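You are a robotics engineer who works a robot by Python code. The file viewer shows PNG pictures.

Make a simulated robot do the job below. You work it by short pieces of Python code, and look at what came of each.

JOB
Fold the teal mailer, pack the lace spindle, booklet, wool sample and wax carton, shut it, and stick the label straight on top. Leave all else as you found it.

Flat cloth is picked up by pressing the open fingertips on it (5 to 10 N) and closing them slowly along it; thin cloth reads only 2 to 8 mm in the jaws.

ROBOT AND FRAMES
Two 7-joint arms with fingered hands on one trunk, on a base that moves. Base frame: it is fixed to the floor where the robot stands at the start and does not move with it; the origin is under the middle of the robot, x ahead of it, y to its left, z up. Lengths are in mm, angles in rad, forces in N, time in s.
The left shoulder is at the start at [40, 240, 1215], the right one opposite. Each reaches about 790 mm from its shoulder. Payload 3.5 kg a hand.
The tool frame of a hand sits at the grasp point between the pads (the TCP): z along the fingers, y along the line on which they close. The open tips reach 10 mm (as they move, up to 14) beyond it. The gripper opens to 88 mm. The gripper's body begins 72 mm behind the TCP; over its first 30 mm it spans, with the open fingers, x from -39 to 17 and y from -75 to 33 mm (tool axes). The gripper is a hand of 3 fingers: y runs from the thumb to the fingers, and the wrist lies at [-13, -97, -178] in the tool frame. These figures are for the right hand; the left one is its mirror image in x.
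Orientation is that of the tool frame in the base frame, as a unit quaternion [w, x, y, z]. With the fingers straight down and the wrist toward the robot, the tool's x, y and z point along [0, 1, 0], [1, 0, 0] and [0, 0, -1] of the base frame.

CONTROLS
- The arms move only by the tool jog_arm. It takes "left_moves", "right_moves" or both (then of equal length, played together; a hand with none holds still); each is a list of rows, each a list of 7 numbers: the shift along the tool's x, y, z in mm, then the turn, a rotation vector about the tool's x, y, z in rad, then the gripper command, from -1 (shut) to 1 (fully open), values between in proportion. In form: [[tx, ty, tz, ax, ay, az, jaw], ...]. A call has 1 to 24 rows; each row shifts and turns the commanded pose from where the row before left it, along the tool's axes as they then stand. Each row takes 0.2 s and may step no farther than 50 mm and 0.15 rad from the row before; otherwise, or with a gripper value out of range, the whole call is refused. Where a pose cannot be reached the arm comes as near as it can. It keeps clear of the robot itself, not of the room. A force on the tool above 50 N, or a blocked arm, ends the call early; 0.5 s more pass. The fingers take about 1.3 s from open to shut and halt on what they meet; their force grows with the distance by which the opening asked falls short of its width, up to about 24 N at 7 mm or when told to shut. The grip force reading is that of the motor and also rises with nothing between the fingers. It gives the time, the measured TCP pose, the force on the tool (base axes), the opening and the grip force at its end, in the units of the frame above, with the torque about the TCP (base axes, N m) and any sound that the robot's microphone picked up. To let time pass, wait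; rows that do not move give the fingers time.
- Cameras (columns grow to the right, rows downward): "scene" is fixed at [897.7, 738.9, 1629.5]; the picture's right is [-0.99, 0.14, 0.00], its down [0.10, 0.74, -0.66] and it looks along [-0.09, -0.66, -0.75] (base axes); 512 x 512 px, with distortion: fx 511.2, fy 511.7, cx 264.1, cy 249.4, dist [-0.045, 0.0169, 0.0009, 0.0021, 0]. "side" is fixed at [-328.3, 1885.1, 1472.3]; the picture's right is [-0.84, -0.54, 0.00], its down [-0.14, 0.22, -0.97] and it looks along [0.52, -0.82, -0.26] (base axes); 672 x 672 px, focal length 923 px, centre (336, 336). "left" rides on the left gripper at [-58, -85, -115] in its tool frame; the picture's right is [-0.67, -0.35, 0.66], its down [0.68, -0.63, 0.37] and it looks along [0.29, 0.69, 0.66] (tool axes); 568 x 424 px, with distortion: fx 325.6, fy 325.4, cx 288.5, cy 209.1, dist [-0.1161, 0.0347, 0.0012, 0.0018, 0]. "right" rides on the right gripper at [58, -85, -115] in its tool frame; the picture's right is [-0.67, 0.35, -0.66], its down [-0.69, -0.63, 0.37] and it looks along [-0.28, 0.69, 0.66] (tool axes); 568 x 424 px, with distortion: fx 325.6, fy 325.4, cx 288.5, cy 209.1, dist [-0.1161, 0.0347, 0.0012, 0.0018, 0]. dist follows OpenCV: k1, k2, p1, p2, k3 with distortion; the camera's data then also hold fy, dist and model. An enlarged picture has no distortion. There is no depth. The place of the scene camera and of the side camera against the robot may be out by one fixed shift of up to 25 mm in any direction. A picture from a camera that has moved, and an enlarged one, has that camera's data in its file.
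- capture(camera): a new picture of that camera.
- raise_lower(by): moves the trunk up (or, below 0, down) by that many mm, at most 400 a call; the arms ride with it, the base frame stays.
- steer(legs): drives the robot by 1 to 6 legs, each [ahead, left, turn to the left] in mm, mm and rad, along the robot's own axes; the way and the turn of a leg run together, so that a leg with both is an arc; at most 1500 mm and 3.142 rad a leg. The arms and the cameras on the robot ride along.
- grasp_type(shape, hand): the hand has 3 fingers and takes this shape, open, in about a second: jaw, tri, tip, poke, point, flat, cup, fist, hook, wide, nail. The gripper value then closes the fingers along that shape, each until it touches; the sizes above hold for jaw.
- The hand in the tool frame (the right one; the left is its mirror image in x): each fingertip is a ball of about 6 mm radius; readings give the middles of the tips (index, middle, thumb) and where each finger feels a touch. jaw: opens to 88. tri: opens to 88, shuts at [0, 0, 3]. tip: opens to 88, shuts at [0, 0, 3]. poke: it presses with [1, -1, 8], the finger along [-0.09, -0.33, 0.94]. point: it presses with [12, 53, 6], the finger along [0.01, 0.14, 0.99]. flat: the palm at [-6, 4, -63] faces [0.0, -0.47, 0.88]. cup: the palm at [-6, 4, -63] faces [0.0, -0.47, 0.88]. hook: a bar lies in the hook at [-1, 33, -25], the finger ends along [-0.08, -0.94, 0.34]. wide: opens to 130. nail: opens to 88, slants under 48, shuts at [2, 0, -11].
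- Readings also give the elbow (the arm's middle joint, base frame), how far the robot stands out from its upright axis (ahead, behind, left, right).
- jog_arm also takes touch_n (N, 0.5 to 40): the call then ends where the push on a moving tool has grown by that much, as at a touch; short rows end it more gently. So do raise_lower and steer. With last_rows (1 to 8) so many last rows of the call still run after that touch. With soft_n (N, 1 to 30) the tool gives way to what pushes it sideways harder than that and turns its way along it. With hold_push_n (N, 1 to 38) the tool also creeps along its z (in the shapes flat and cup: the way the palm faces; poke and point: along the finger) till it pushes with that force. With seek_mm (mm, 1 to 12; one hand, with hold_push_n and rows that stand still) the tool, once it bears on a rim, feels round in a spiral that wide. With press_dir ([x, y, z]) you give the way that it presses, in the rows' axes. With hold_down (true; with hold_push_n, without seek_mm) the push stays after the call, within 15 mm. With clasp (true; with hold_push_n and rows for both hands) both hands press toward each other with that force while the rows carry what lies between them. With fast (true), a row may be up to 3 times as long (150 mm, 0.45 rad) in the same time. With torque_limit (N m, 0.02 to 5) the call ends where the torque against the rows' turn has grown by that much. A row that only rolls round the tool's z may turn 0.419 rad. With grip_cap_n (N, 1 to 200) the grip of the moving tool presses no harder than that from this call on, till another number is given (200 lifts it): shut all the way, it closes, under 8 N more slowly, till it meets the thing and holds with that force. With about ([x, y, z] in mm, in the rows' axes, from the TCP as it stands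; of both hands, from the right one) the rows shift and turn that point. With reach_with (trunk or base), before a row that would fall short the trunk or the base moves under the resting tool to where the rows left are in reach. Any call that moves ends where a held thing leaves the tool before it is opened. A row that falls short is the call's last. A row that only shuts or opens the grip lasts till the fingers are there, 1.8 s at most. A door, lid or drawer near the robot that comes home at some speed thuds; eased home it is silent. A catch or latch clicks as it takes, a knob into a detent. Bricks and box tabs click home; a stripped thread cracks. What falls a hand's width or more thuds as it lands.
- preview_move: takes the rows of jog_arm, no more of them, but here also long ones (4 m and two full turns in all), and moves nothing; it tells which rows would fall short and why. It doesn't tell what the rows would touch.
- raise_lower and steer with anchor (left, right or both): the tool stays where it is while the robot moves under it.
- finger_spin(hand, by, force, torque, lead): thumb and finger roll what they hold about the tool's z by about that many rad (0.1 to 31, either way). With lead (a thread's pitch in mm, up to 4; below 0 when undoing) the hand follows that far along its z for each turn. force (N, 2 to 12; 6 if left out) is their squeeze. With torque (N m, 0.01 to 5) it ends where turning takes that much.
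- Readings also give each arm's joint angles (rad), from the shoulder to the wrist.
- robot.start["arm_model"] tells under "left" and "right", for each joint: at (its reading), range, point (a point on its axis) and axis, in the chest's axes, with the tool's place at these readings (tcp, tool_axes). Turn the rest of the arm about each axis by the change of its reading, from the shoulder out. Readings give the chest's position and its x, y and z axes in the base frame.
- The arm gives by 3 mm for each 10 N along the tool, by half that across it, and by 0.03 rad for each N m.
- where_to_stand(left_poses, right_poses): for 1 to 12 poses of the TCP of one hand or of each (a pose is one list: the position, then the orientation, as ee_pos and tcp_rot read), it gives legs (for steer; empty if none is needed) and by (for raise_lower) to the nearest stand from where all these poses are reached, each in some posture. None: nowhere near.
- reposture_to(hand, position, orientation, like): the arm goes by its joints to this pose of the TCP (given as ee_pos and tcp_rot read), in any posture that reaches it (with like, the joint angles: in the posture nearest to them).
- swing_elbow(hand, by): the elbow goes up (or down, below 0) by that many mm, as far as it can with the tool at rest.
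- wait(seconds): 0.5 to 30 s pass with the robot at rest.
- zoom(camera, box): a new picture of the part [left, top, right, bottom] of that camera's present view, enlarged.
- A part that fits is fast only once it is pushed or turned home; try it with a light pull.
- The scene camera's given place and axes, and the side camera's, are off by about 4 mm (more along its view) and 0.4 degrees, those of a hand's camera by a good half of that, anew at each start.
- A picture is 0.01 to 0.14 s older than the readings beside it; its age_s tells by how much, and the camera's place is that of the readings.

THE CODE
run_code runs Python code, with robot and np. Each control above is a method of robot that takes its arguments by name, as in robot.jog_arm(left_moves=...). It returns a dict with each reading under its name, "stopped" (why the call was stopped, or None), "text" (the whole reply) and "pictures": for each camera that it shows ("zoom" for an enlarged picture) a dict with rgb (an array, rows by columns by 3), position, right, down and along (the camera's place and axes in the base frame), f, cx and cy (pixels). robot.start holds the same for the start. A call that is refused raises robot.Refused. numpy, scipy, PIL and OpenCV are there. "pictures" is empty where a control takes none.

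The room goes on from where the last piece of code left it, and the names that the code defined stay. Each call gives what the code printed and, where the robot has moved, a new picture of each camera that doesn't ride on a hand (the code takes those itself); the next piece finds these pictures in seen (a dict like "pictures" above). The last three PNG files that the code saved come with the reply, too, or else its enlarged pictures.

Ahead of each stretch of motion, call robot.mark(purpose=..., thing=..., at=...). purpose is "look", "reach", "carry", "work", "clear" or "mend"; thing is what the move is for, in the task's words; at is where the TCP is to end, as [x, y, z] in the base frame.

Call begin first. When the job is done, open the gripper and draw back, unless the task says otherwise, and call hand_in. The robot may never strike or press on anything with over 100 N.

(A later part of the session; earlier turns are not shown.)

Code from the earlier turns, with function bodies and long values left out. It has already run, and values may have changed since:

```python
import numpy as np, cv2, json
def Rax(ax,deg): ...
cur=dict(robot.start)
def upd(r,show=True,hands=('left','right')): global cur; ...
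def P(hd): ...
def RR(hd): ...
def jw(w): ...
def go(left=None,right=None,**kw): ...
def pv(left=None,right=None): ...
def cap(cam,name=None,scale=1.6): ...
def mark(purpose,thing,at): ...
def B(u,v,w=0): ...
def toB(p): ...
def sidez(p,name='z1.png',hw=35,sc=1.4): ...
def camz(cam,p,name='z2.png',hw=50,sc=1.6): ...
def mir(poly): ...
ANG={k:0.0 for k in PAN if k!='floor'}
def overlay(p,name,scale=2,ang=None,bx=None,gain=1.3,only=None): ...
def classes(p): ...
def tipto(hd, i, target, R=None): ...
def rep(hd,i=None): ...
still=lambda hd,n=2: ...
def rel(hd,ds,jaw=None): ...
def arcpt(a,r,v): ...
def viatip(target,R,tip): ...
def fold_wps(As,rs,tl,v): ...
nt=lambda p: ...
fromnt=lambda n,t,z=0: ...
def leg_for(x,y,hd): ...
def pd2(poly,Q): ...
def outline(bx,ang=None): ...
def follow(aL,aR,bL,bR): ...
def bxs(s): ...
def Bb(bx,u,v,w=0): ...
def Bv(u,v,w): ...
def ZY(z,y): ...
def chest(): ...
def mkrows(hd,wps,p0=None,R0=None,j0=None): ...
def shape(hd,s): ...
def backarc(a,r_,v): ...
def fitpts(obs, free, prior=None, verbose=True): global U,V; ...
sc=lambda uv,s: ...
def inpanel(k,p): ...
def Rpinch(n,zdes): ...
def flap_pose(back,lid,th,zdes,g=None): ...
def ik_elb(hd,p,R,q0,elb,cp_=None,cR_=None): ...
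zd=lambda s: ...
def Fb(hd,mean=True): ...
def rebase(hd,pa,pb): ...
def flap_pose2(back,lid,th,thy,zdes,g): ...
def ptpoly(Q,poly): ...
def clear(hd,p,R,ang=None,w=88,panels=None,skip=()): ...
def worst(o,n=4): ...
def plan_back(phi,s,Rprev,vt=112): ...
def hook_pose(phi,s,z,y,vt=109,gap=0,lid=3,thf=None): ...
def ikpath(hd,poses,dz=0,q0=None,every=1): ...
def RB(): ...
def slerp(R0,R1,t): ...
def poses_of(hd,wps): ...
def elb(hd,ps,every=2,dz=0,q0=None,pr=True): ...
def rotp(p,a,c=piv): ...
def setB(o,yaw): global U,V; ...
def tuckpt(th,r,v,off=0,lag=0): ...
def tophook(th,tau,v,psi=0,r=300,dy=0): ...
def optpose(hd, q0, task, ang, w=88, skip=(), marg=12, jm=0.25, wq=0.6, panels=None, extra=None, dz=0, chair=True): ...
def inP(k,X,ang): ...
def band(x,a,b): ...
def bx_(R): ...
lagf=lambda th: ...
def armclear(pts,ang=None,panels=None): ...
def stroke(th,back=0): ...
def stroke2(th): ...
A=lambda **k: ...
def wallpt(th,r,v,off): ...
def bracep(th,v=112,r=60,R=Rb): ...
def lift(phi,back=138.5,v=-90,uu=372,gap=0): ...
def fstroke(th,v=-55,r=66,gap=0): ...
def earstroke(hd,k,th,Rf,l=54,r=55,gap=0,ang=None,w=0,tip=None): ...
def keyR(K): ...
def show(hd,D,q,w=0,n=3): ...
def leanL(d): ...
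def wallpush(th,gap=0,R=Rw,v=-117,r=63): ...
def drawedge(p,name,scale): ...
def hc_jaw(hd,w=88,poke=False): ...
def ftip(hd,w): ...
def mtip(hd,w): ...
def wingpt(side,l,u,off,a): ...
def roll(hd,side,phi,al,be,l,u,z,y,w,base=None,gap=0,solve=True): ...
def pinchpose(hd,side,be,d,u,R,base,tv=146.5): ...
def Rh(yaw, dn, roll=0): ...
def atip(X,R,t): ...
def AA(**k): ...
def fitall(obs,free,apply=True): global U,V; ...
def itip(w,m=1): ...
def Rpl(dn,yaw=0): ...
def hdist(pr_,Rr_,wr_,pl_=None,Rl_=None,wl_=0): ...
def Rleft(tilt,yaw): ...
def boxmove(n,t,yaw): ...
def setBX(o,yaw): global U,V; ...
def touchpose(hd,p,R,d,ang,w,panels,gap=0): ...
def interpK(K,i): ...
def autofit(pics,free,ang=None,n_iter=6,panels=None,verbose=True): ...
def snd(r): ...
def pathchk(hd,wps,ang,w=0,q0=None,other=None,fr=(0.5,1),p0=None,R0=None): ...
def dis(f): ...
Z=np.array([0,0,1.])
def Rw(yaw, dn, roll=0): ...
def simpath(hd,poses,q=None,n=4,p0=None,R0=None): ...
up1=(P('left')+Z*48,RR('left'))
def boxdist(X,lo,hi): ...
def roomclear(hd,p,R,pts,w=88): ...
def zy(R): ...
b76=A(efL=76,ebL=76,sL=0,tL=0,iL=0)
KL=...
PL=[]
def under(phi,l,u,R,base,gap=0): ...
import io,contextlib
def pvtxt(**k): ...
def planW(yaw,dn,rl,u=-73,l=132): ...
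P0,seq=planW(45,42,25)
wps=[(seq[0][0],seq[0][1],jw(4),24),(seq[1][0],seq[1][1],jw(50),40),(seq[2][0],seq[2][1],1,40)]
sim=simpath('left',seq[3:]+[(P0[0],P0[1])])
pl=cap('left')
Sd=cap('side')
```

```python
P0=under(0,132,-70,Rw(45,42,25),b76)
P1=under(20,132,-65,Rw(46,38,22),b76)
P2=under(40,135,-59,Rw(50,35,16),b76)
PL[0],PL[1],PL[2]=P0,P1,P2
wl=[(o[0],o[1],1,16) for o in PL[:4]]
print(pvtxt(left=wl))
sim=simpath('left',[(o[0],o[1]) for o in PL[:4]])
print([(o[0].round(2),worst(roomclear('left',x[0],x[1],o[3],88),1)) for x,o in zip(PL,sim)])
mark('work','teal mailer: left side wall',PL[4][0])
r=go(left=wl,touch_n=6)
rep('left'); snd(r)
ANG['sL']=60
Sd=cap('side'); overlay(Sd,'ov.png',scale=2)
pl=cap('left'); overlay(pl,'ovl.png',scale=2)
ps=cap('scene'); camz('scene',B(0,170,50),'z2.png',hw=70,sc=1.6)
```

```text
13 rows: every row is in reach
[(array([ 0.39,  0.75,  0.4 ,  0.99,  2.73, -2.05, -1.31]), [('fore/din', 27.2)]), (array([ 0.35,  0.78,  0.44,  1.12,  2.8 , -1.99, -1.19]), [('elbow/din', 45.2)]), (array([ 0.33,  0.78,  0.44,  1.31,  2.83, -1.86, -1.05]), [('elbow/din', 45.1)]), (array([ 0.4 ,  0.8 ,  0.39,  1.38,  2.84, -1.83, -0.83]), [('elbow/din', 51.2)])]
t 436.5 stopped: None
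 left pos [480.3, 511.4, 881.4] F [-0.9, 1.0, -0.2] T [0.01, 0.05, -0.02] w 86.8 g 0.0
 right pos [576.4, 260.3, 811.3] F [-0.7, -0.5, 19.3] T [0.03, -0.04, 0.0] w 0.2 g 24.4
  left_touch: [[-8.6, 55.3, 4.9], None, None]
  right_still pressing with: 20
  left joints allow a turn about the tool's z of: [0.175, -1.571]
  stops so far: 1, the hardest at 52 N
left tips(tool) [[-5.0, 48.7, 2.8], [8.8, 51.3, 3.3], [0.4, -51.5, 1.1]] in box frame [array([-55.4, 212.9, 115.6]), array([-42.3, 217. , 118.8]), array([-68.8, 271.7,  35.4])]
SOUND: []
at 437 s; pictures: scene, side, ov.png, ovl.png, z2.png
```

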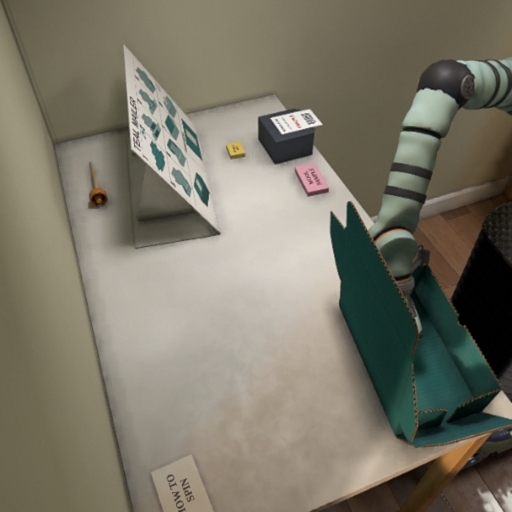

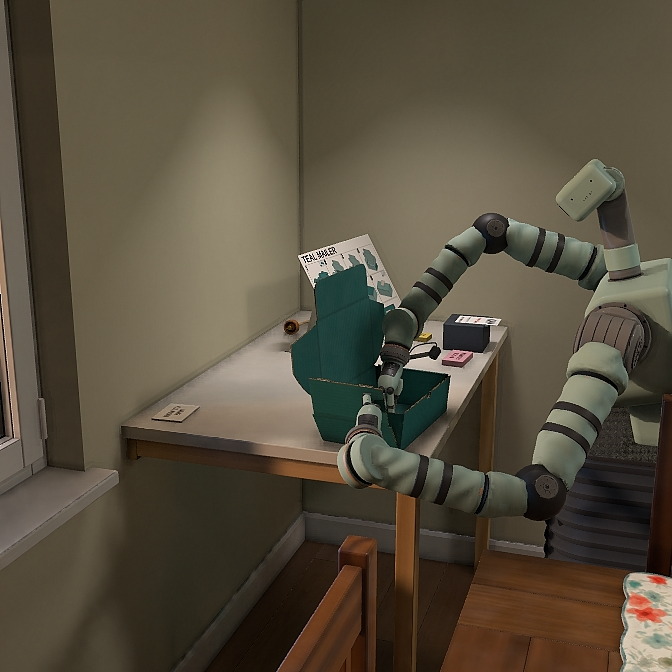

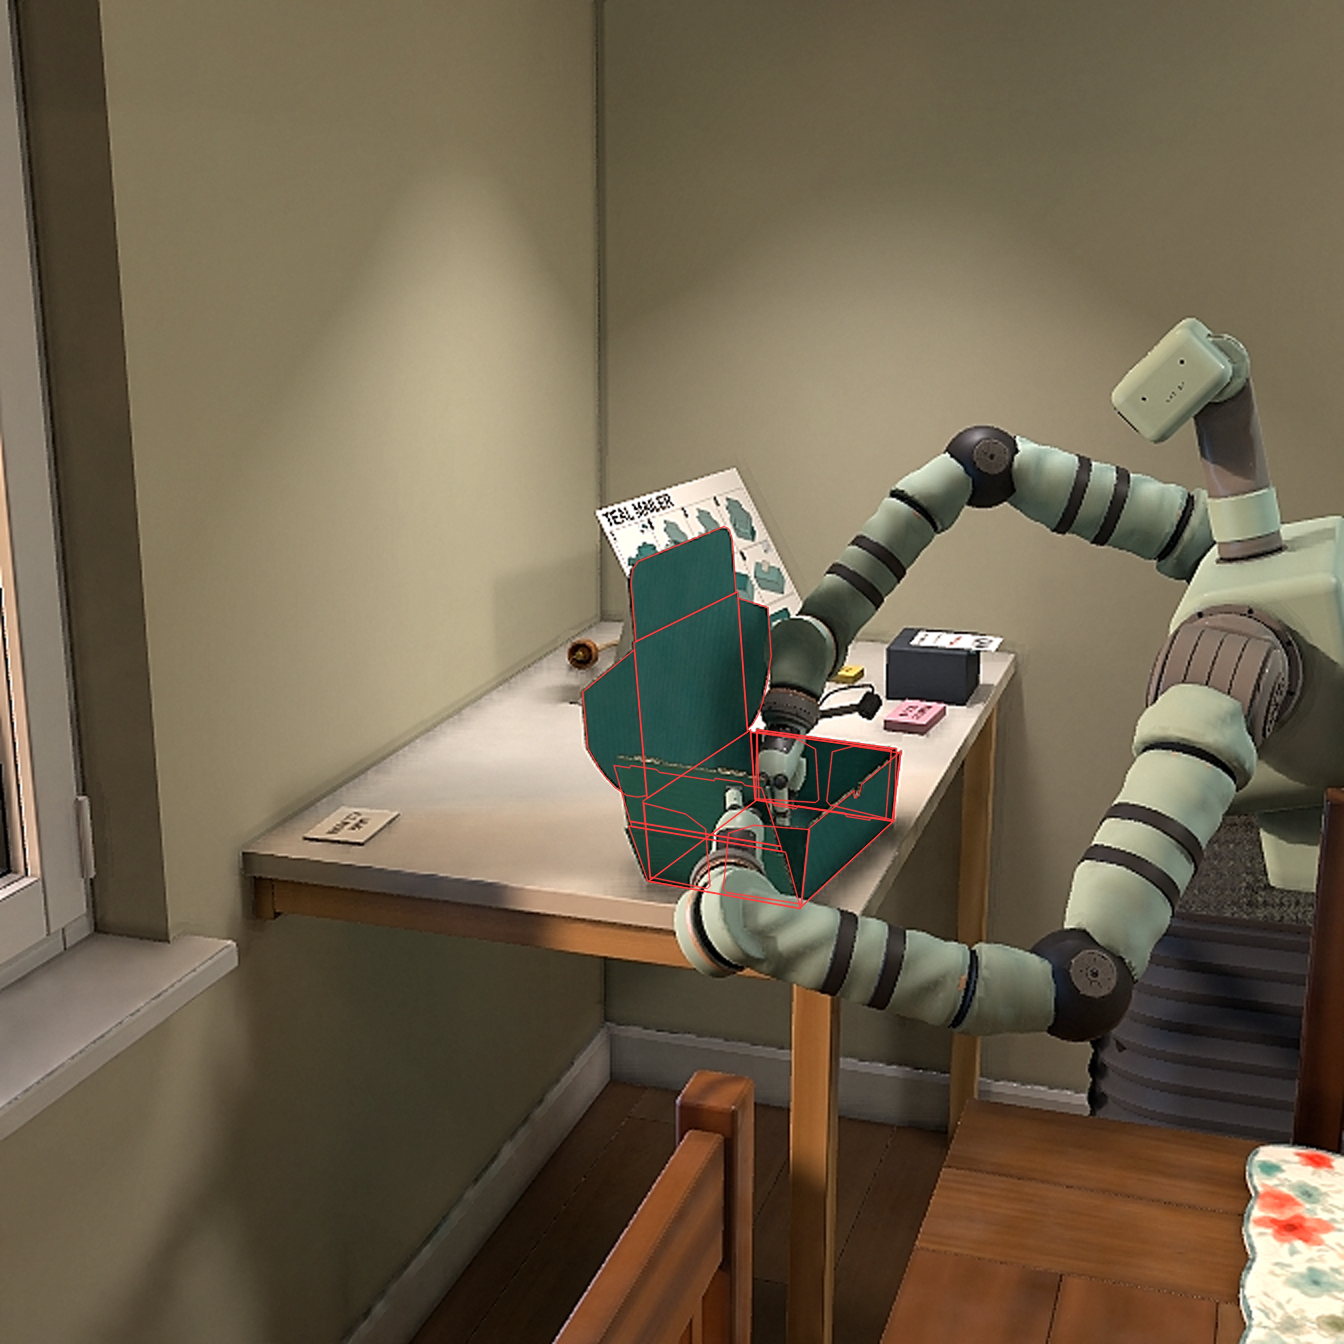

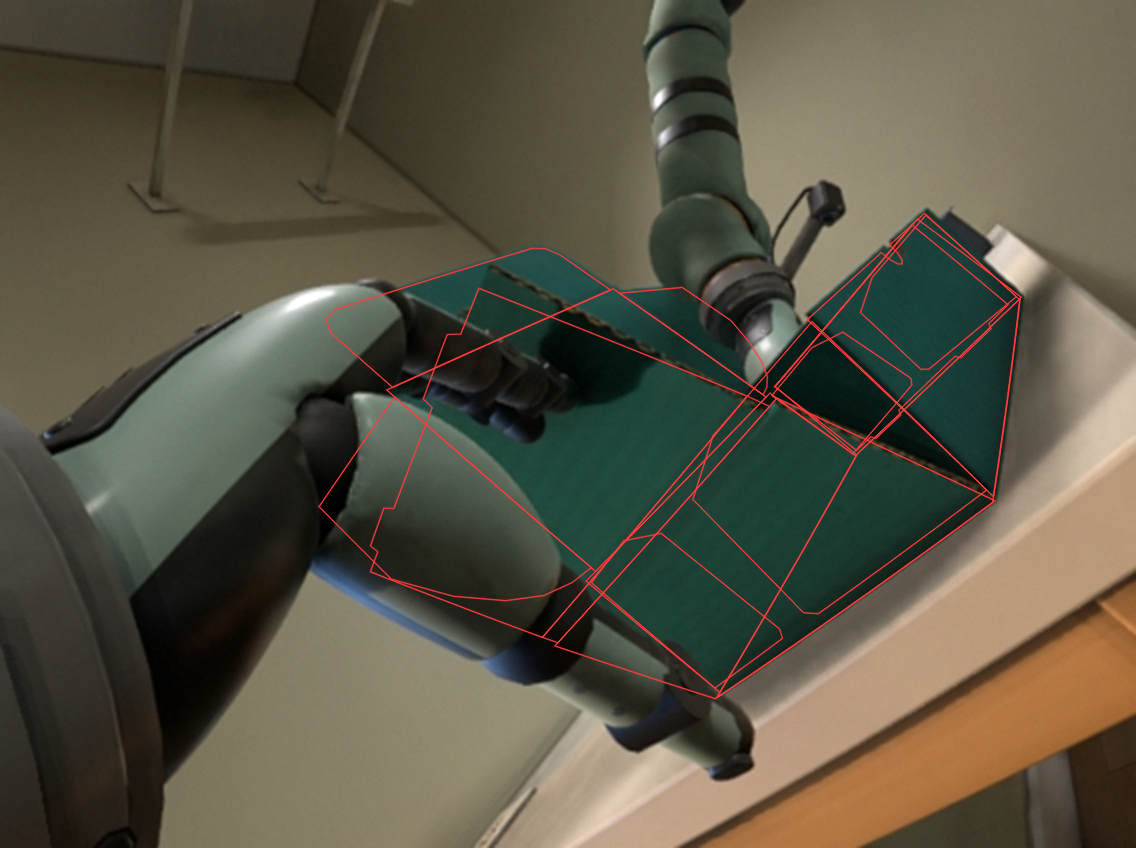

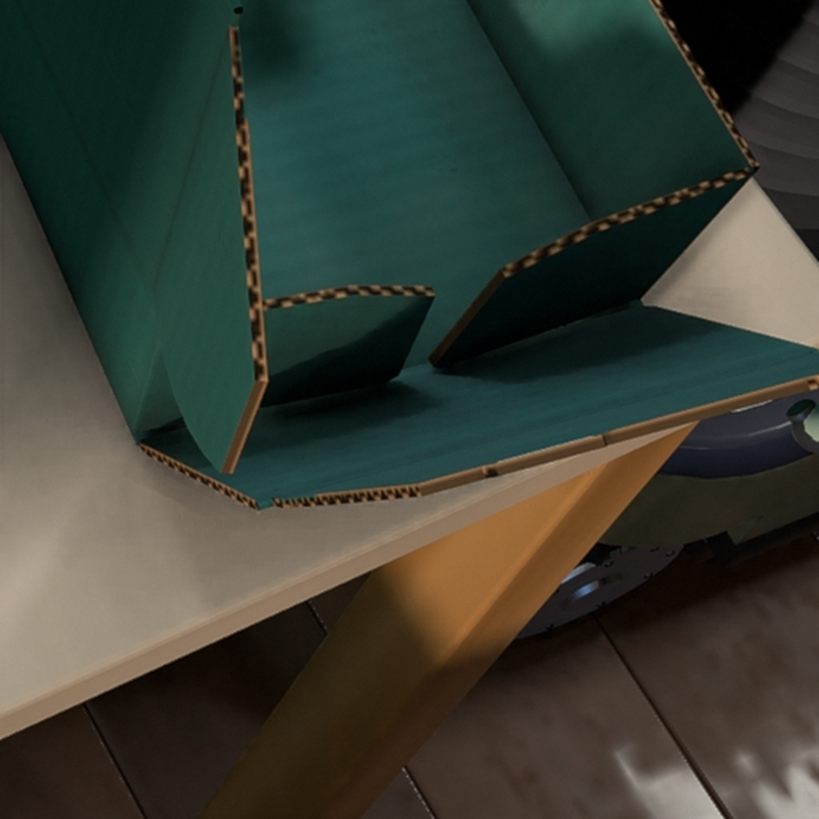

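```python
wl=[(o[0],o[1],jw(k[7]),16) for o,k in zip(PL[4:8],KL[4:8])]
print(pvtxt(left=wl))
mark('work','teal mailer: left side wall',PL[7][0])
r=go(left=wl,touch_n=8)
rep('left'); snd(r)
ANG.update(sL=90,tL=45,iL=0,efL=90,ebL=90)
Sd=cap('side'); 
pl=cap('left'); overlay(pl,'ovl.png',scale=2)
camz('scene',B(0,130,70),'z2.png',hw=70,sc=1.6)
sidez(B(0,130,70),'z1.png',hw=80,sc=1.4)
```

```text
11 rows: every row is in reach
t 442.6 stopped: None
 left pos [547.7, 411.2, 928.1] F [-0.8, 2.0, 0.3] T [-0.05, -0.01, -0.03] w 81.4 g 0.1
 right pos [576.4, 260.2, 811.3] F [-0.2, 0.3, 19.4] T [0.01, -0.03, -0.01] w 0.2 g 24.3
  left_touch: [None, [5.4, 49.5, 9.8], None]
  right_still pressing with: 20
  left joints allow a turn about the tool's z of: [0.349, -2.793]
  stops so far: 1, the hardest at 52 N
left tips(tool) [[-5.3, 48.9, 2.0], [9.2, 47.2, 4.5], [0.1, -49.3, 0.9]] in box frame [array([-11.6,  88.3, 135.6]), array([  3.1,  89.5, 133.8]), array([ -5.9, 183.3, 110.5])]
SOUND: []
at 443 s; pictures: scene, side, ovl.png, z2.png, z1.png
```

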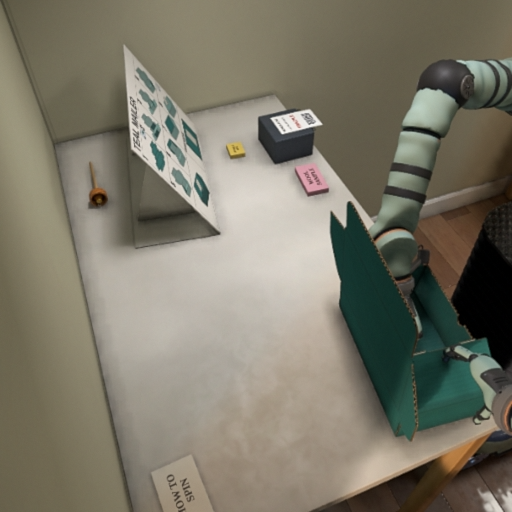

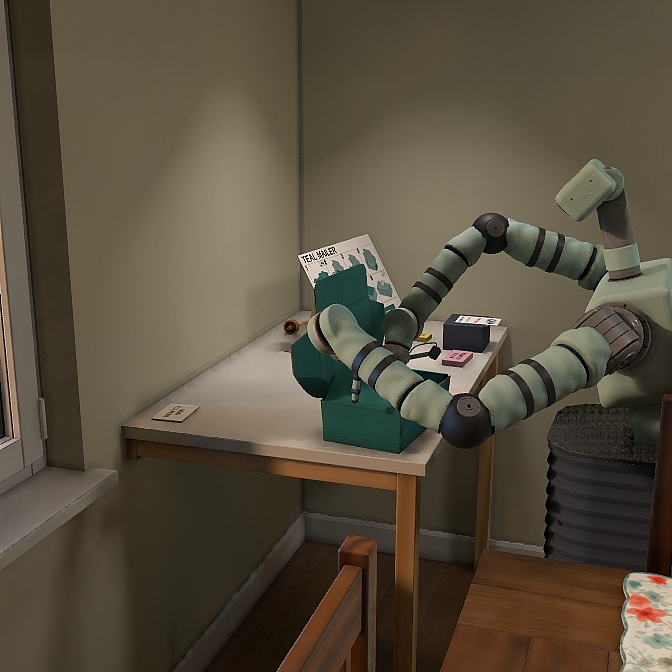

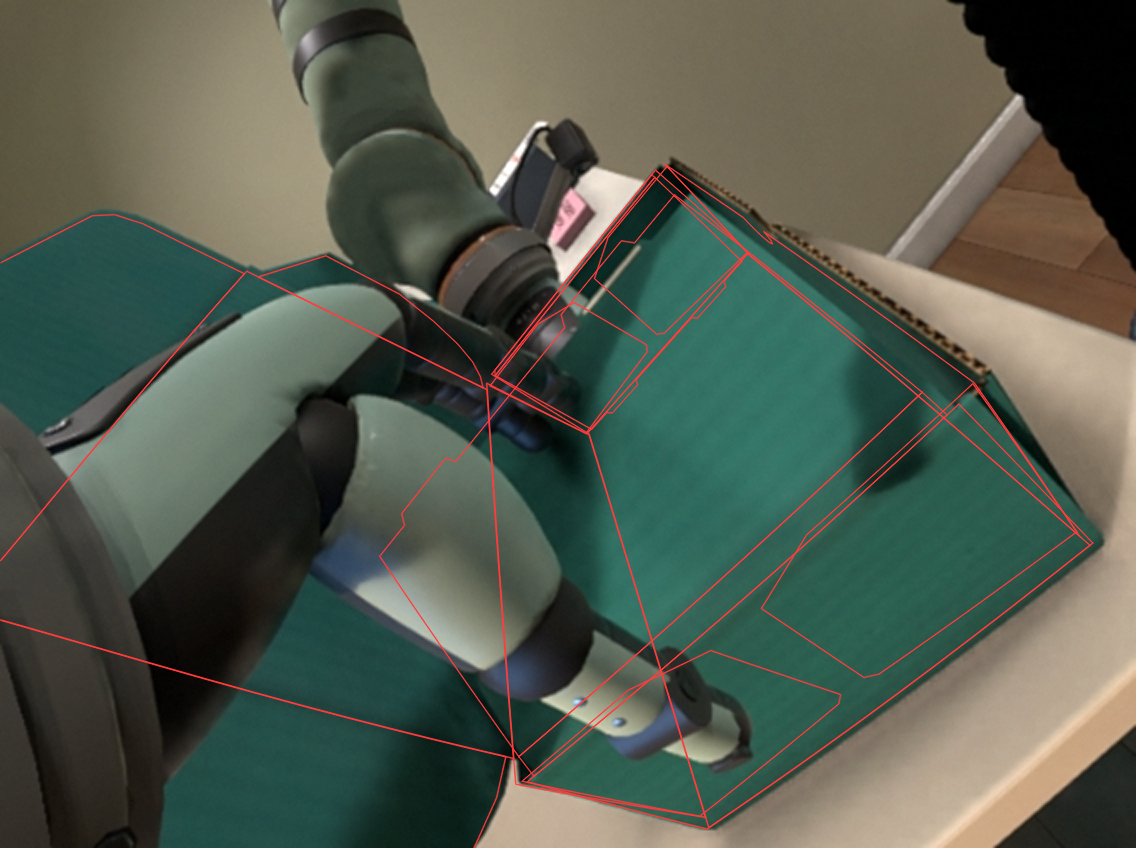

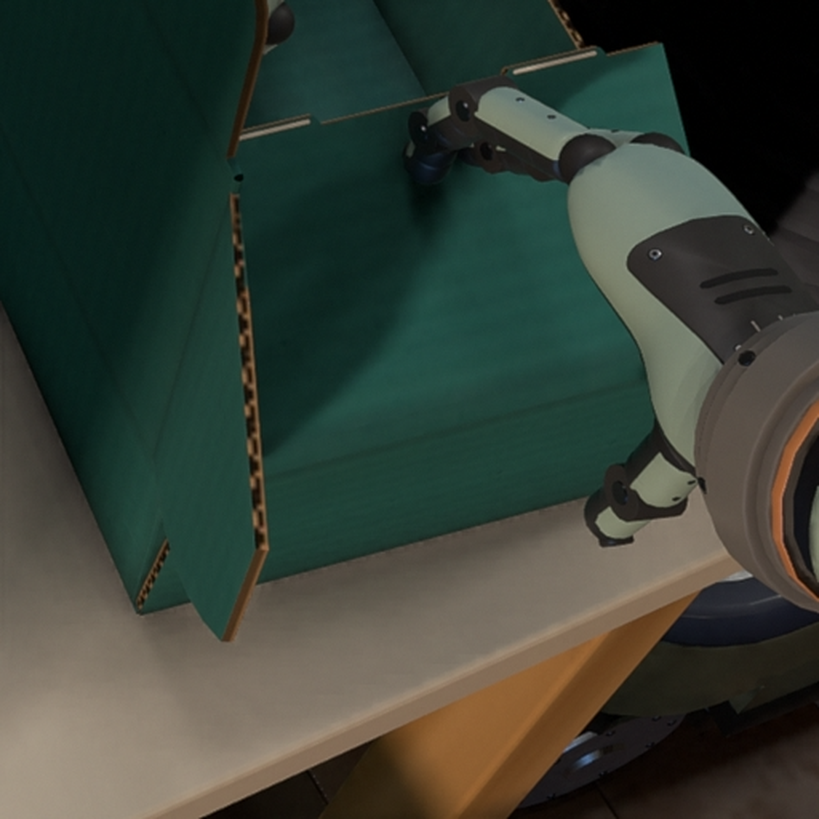

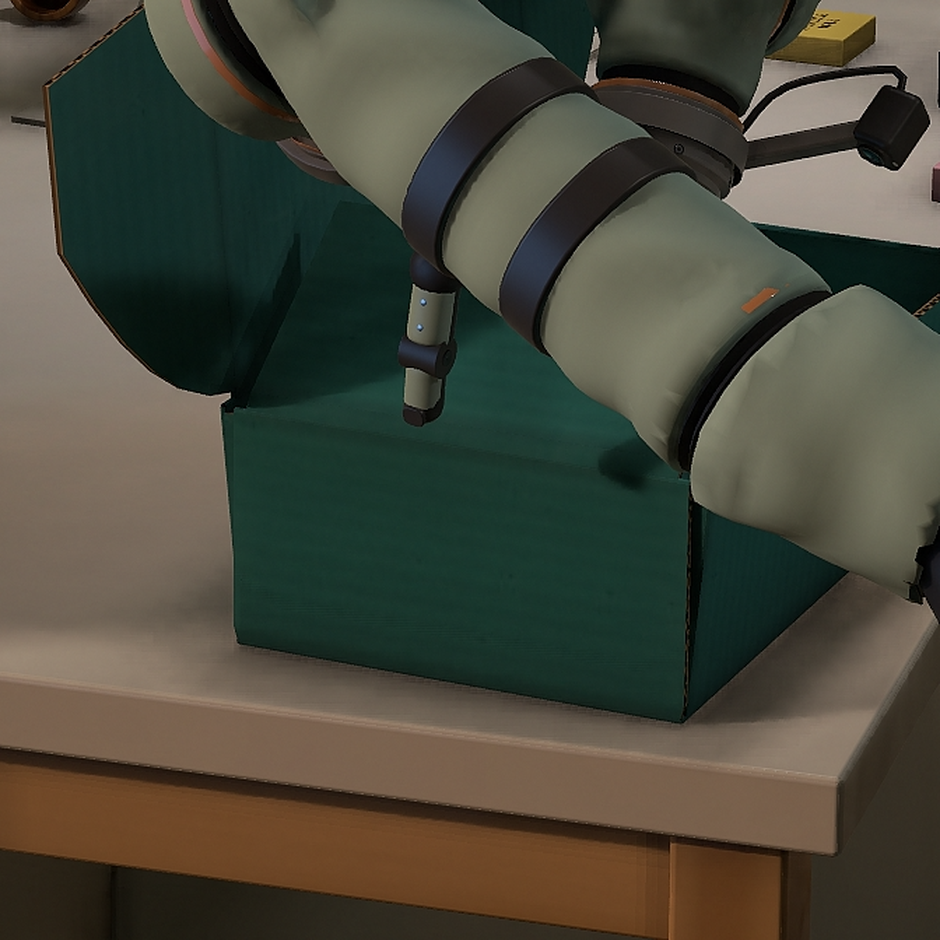

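```python
Rp=RB()@ZY(np.array([0.01,0,-1.]),np.array([0,-1.,0]))
b90=A(efL=90,ebL=90)
PPn=[]
for be,d in [(20,60),(40,59),(55,58),(68,58),(78,58),(90,58)]:
    o=pinchpose('left','L',be,d,-1,Rp,b90,tv=148)
    PPn.append(o)
    print(be,[type(x).__name__ for x in o])
    p,R,a,w=o
    print('  tcp',toB(p).round(1),'w',round(w,1),'ftip',toB(p+R@ftip('left',w)).round(1),worst(clear('left',p,R,a,w=w),4),worst(hdist(P('right'),RR('right'),0,p,R,w),1))
print([ (toB(o[0]).round(1),o[3]) for o in PL[7:]])
print(pvtxt(left=[(o[0],o[1],jw(o[3]),12) for o in PL[8:]+PPn]))
```

```text
20 ['ndarray', 'ndarray', 'dict', 'float64']
  tcp [ -3.  109.7  71.2] w 64.0 ftip [-1.  72.1 68.5] [('m3/iL', -0.1), ('i3/iL', 0.2), ('t2/sL', 0.8), ('t2/tL', 0.8)] [('m1/m2', 42.8)]
40 ['ndarray', 'ndarray', 'dict', 'float64']
  tcp [ -3.  114.1  52.5] w 55.0 ftip [-1.  81.  49.8] [('i3/iL', -0.0), ('m3/iL', 0.0), ('t2/sL', 0.5), ('t2/tL', 0.8)] [('m1/m1', 46.8)]
55 ['ndarray', 'ndarray', 'dict', 'float64']
  tcp [ -3.  119.4  41.5] w 44.2 ftip [-1.  91.6 38.8] [('i3/iL', -0.1), ('m3/iL', 0.1), ('t1/tL', 0.6), ('t1/sL', 0.6)] [('m1/m1', 52.5)]
68 ['ndarray', 'ndarray', 'dict', 'float64']
  tcp [ -3.  124.8  33.7] w 33.2 ftip [ -1.  102.3  31. ] [('i3/iL', -0.2), ('m3/iL', 0.1), ('t3/sL', 2.0), ('t2/sL', 3.5)] [('m1/m1', 58.9)]
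78 ['ndarray', 'ndarray', 'dict', 'float64']
  tcp [ -3.  129.4  29.5] w 23.8 ftip [ -1.  111.6  26.8] [('i3/iL', -0.2), ('m3/iL', 0.1), ('t3/sL', 2.0), ('t2/sL', 4.8)] [('m1/m1', 64.6)]
90 ['ndarray', 'ndarray', 'dict', 'float64']
  tcp [ -3.  135.3  26.7] w 11.7 ftip [ -1.  123.5  24. ] [('i3/iL', -0.1), ('m3/iL', 0.1), ('t3/sL', 2.0), ('i3/efL', 3.4)] [('m1/m1', 72.4)]
[(array([ -7.1, 136.7, 125. ]), 86), (array([ -5.1, 119.9, 110.2]), 81), (array([ -4. , 112.1,  90.7]), 75)]
13 rows: every row is in reach
at 443 s; pictures: scene, side
```

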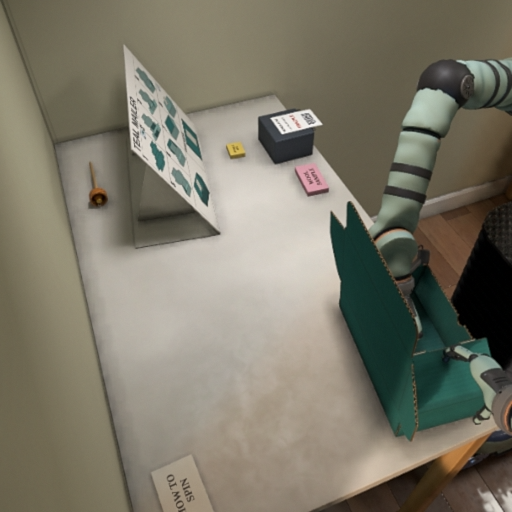

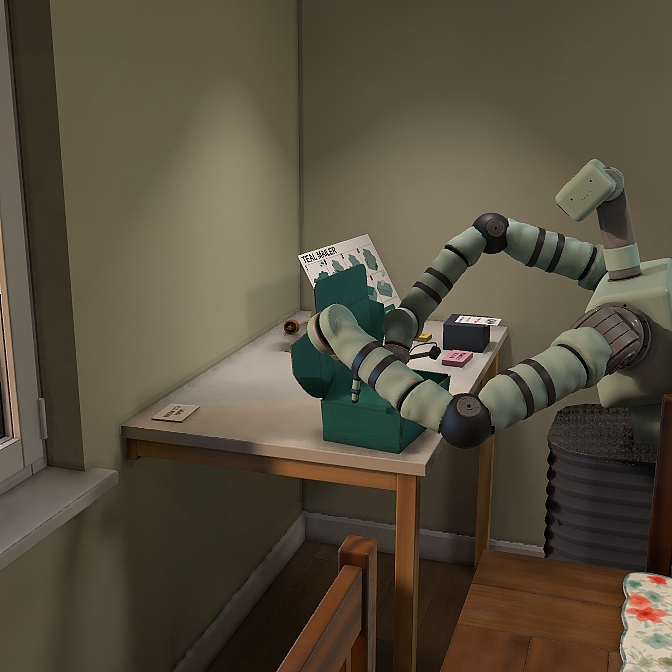

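```python
def Rright(tilt=2,yaw=0):
    z=np.array([0,np.sin(np.radians(tilt)),-np.cos(np.radians(tilt))])
    return RB()@Rax(Z,yaw)@ZY(z,np.array([0,1.,0]))
RI=np.array([4.9,0.0,1.7])
aL=A(sL=90,tL=90,iL=80,efL=90,ebL=90)
print((RB().T@RR('right')).round(2), cur['right_joint angles'])
for ul in (-1,8):
  pl_=pinchpose('left','L',85,60,ul,Rp,b90,tv=147)
  for ur in (-38,-46,-54):
    for yw in (0,12,25):
        R=Rright(2,yw); p=B(ur,132,91)-R@RI
        q,e1,e2,pts=simpath('right',[(p,R)])[-1]
        print(ul,ur,yw,round(e1,1),q.round(2),worst(hdist(p,R,0,pl_[0],pl_[1],12),2),worst(clear('right',p,R,aL,w=0,skip=('tL','iL','sL','efL')),1))
```

```text
[[-1.   -0.01  0.  ]
 [-0.01  1.    0.01]
 [-0.    0.01 -1.  ]] [2.274, 0.286, -2.37, 1.34, 0.318, 0.487, 1.497]
-1 -38 0 0.0 [ 2.43 -0.09 -2.43  0.87  0.31  0.77  1.82] [('m1/p1', -8.7), ('m2/p1', -6.7)] [('i3/tL', 0.4)]
-1 -38 12 0.0 [ 2.32 -0.13 -2.41  0.65  0.15  1.03  1.62] [('p2/ring', -1.7), ('m1/p1', -1.7)] [('i3/tL', 0.4)]
-1 -38 25 3.4 [ 2.12 -0.25 -2.42  0.2  -0.07  1.45  1.4 ] [('t2/p1', -4.4), ('p2/ring', -2.5)] [('i3/tL', 0.4)]
-1 -46 0 0.0 [ 2.45 -0.09 -2.41  0.92  0.32  0.73  1.82] [('m1/p1', -0.9), ('m2/p1', 1.0)] [('i3/tL', 0.4)]
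-1 -46 12 0.0 [ 2.35 -0.11 -2.39  0.72  0.17  0.98  1.63] [('p2/ring', 2.4), ('m1/ring', 6.0)] [('i3/tL', 0.4)]
-1 -46 25 0.7 [ 2.14 -0.25 -2.45  0.23 -0.03  1.44  1.4 ] [('p2/ring', 2.2), ('t2/p1', 3.3)] [('i3/tL', 0.4)]
-1 -54 0 0.0 [ 2.48 -0.08 -2.4   0.97  0.34  0.7   1.82] [('m1/p1', 7.1), ('p2/ring', 8.5)] [('i3/tL', 0.4)]
-1 -54 12 0.0 [ 2.38 -0.1  -2.37  0.79  0.19  0.94  1.63] [('p2/ring', 7.1), ('m1/ring', 11.5)] [('i3/tL', 0.4)]
-1 -54 25 0.1 [ 2.23 -0.2  -2.4   0.43  0.02  1.31  1.41] [('p2/ring', 7.6), ('t2/p1', 11.1)] [('i3/tL', 0.4)]
8 -38 0 0.0 [ 2.43 -0.09 -2.43  0.87  0.31  0.77  1.82] [('m1/p1', 0.1), ('m2/p1', 2.0)] [('i3/tL', 0.4)]
8 -38 12 0.0 [ 2.32 -0.13 -2.41  0.65  0.15  1.03  1.62] [('p2/ring', 2.9), ('m1/ring', 6.7)] [('i3/tL', 0.4)]
8 -38 25 3.4 [ 2.12 -0.25 -2.42  0.2  -0.07  1.45  1.4 ] [('p2/ring', 2.9), ('t2/p1', 4.2)] [('i3/tL', 0.4)]
8 -46 0 0.0 [ 2.45 -0.09 -2.41  0.92  0.32  0.73  1.82] [('m1/p1', 8.0), ('p2/ring', 9.1)] [('i3/tL', 0.4)]
8 -46 12 0.0 [ 2.35 -0.11 -2.39  0.72  0.17  0.98  1.63] [('p2/ring', 7.8), ('m1/ring', 12.2)] [('i3/tL', 0.4)]
8 -46 25 0.7 [ 2.14 -0.25 -2.45  0.23 -0.03  1.44  1.4 ] [('p2/ring', 8.3), ('t2/p1', 12.0)] [('i3/tL', 0.4)]
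8 -54 0 0.0 [ 2.48 -0.08 -2.4   0.97  0.34  0.7   1.82] [('p2/ring', 14.0), ('m1/p1', 16.0)] [('i3/tL', 0.4)]
8 -54 12 0.0 [ 2.38 -0.1  -2.37  0.79  0.19  0.94  1.63] [('p2/ring', 13.2), ('m1/ring', 18.3)] [('i3/tL', 0.4)]
8 -54 25 0.1 [ 2.23 -0.2  -2.4   0.43  0.02  1.31  1.41] [('p2/ring', 14.2), ('t2/p1', 19.8)] [('i3/tL', 0.4)]
at 443 s; pictures: none, as the robot has not moved
```

```python
PPn=[pinchpose('left','L',be,d,u,Rp,b90,tv=tv) for be,d,u,tv in [(20,60,7,149),(40,60,10,148.5),(55,60,12,148),(68,61,13,147.5),(78,62,13,147),(90,62,13,147)]]
PL[8]=roll('left','L',91,68,0,154,0,(0.04,-0.15,-0.99),(0,-1,0.13),81,base=b90)
PL[9]=roll('left','L',90,90,0,153,4,(0.02,-0.04,-1),(0,-1,0),75,base=b90)
wl=[(o[0],o[1],jw(o[3]),10) for o in PL[8:]+PPn[:3]]
print(pvtxt(left=wl))
mark('work','teal mailer: left inner wall',PPn[2][0])
r=go(left=wl,touch_n=9)
rep('left'); snd(r)
ANG.update(sL=90,tL=90,iL=55)
Sd=cap('side'); 
pr=cap('right'); overlay(pr,'ovr.png',scale=2)
camz('scene',B(0,130,50),'z2.png',hw=60,sc=1.6)
sidez(B(0,130,70),'z1.png',hw=80,sc=1.4)
```

```text
12 rows: every row is in reach
t 445.3 stopped: stopped in row 8 (left hand): the force on the tool changed by as much as was asked; the commanded pose now lies on the row's line, as far along as the tool got
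 left pos [559.6, 388.4, 893.9] F [-0.2, 1.0, 2.0] T [0.01, 0.03, -0.01] w 52.6 g 4.8
 right pos [576.5, 260.2, 811.3] F [-0.9, -0.1, 19.8] T [0.02, 0.02, 0.02] w 0.2 g 24.3
  left_touch: [[-7.9, 33.7, 10.3], [6.4, 33.9, 9.5], [-0.1, -27.9, 7.2]]
  right_still pressing with: 20
  left joints allow a turn about the tool's z of: [0.524, -2.618]
  stops so far: 1, the hardest at 52 N
  stopped in row 8 (left hand): the force on the tool changed by as much as was asked; the commanded pose now lies on the row's line, as far along as the tool got
left tips(tool) [[-3.8, 32.7, 3.3], [7.6, 33.8, 2.9], [0.1, -31.0, 2.4]] in box frame [array([-1.1, 79.2, 87.9]), array([10.3, 78.1, 88.5]), array([  2.9, 142.9,  87.4])]
SOUND: []
at 445 s; pictures: scene, side, ovr.png, z2.png, z1.png
```

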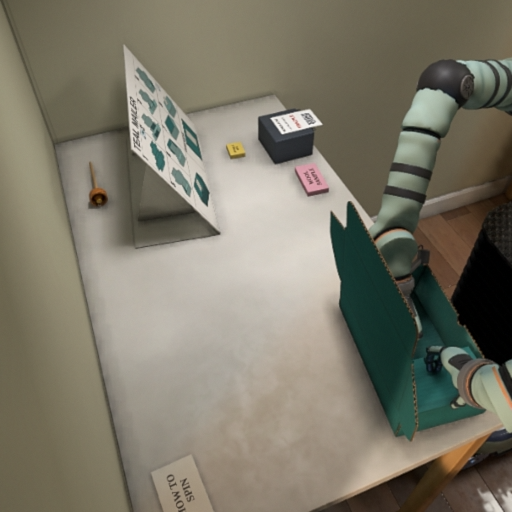

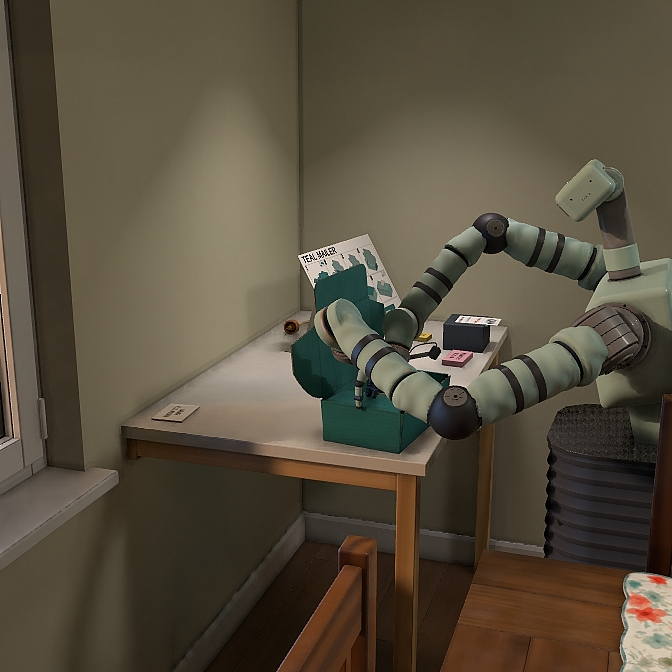

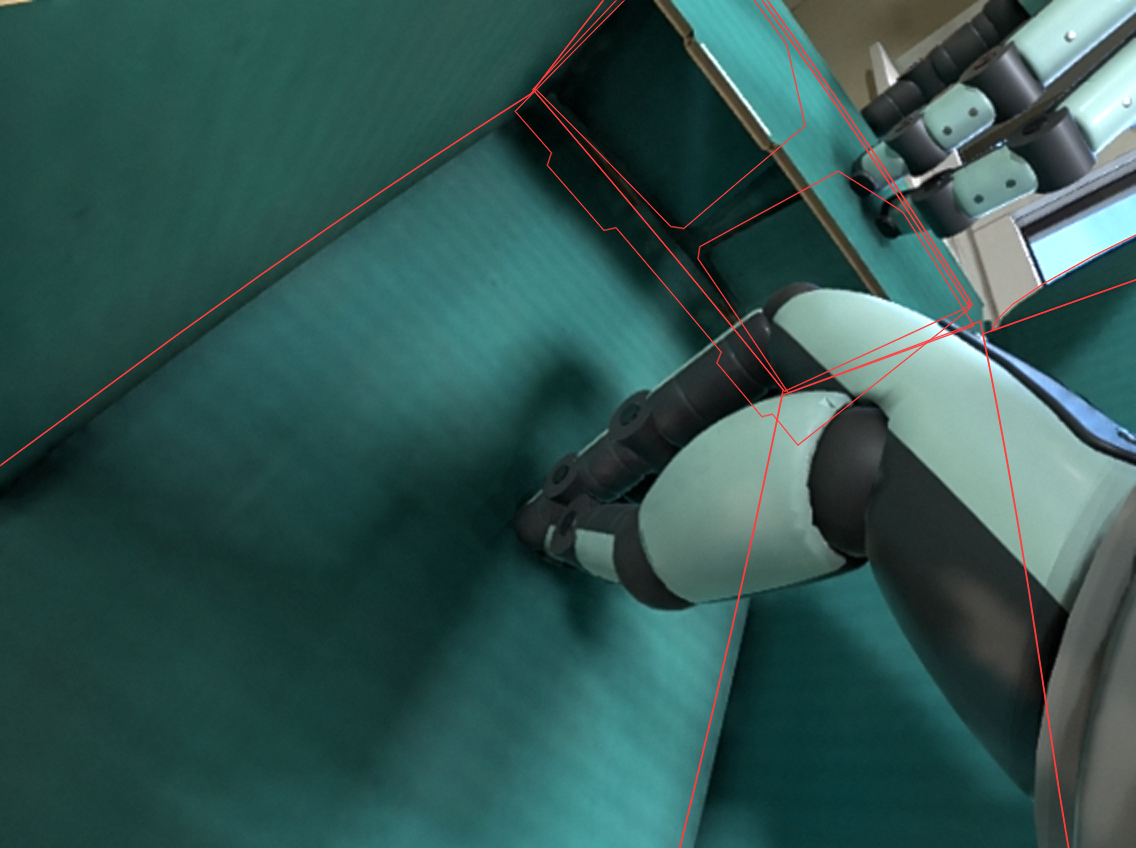

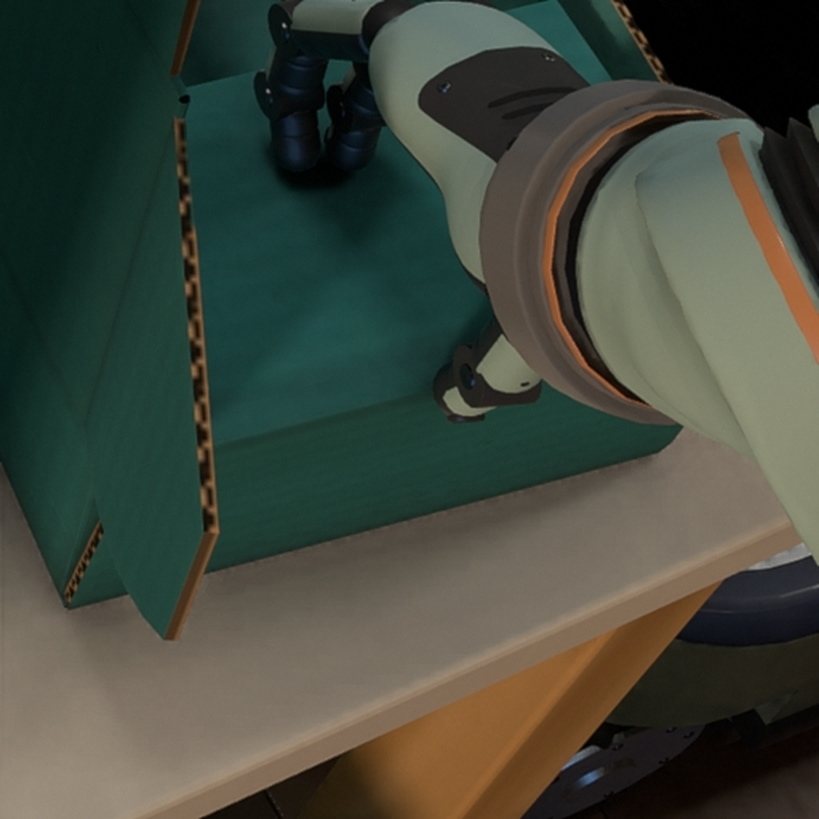

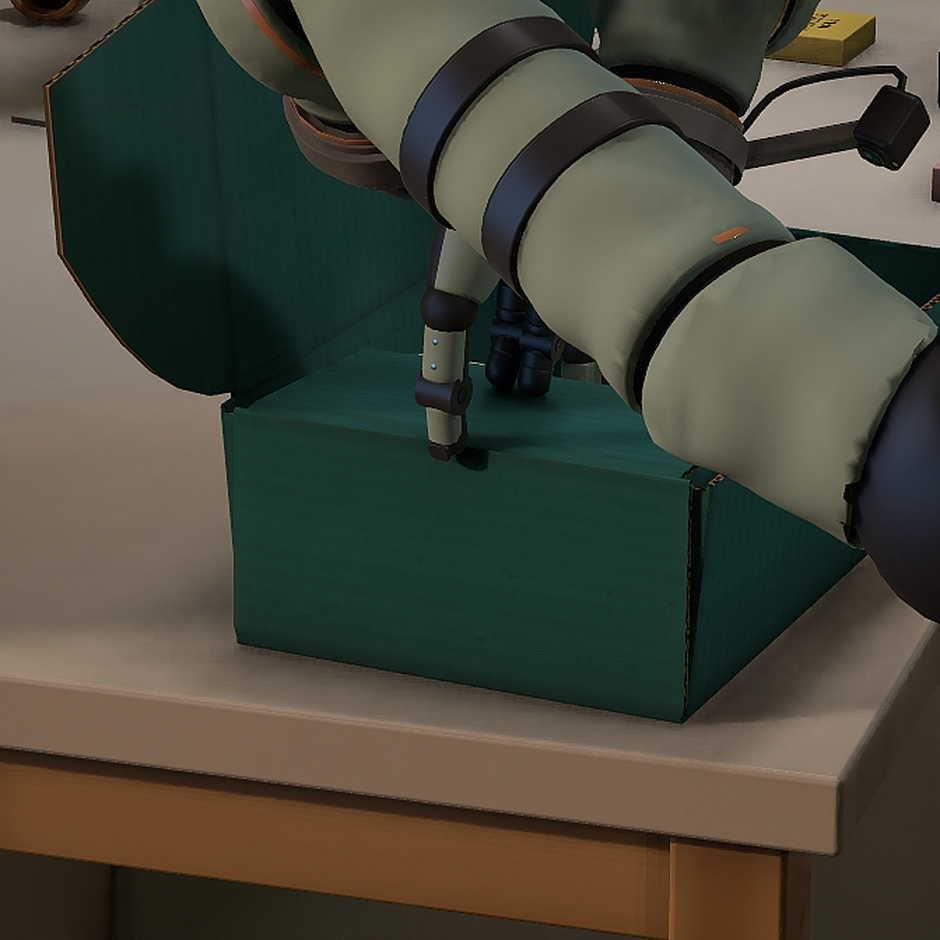

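```python
PPn=[pinchpose('left','L',be,d,u,Rp,b90,tv=tv) for be,d,u,tv in [(20,60,7,152),(40,60,10,151),(55,60,12,150),(68,61,13,148.5),(78,62,13,147),(90,62,13,147)]]
print([(toB(o[0]).round(1),round(o[3],1)) for o in PPn])
p0=P('left')
wl=[(p0+B(0,3,1)-B(0,0,0),RR('left'),jw(69),-2)]+[(o[0],o[1],jw(o[3]),8) for o in PPn[:4]]
r=go(left=wl)
r=robot.wait(seconds=0.5); upd(r)
rep('left'); snd(r)
ANG.update(sL=90,tL=90,iL=68)
Sd=cap('side'); 
pr=cap('right'); overlay(pr,'ovr.png',scale=2)
camz('scene',B(0,130,50),'z2.png',hw=60,sc=1.6)
sidez(B(0,130,70),'z1.png',hw=80,sc=1.4)
```

```text
[(array([  5. , 111.7,  71.2]), np.float64(68.1)), (array([  8. , 115.3,  51.9]), np.float64(58.8)), (array([ 10. , 119.9,  39.8]), np.float64(47.4)), (array([ 11. , 124.4,  30.9]), np.float64(34.9)), (array([ 11. , 128.5,  25.6]), np.float64(23.6)), (array([ 11. , 134.8,  22.7]), np.float64(10.7))]
t 448.2 stopped: None
 left pos [566.3, 402.6, 831.5] F [-0.3, 4.1, 1.6] T [0.03, -0.01, -0.02] w 32.7 g 5.0
 right pos [576.4, 260.3, 811.3] F [-0.8, -1.4, 19.7] T [0.01, -0.05, -0.02] w 0.2 g 23.9
  left_touch: [[-4.7, 13.9, 4.2], None, [-0.7, -16.0, 2.2]]
  right_still pressing with: 20
  left joints allow a turn about the tool's z of: [0.873, -2.618]
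  stops so far: 1, the hardest at 52 N
t 448.8 stopped: None
 left pos [565.5, 400.1, 832.7] F [-0.8, 0.6, 2.9] T [0.01, 0.01, 0.02] w 30.6 g 0.8
 right pos [576.5, 260.2, 811.3] F [-1.0, 0.1, 19.6] T [0.05, -0.04, 0.02] w 0.2 g 23.9
  left_mean force: [-1.12, 2.92, 2.96]
  left_touch: [[-5.2, 15.0, 4.8], None, [1.0, -18.0, 3.0]]
  right_mean force: [-0.71, 0.19, 18.81]
  right_still pressing with: 20
  stops so far: 1, the hardest at 52 N
left tips(tool) [[-5.6, 19.4, 3.7], [8.6, 25.3, 3.8], [-0.6, -23.6, 2.7]] in box frame [array([  4.4, 103.4,  25.5]), array([18.6, 97.5, 25.6]), array([  9.5, 146.4,  26.6])]
SOUND: []
at 449 s; pictures: scene, side, ovr.png, z2.png, z1.png
```

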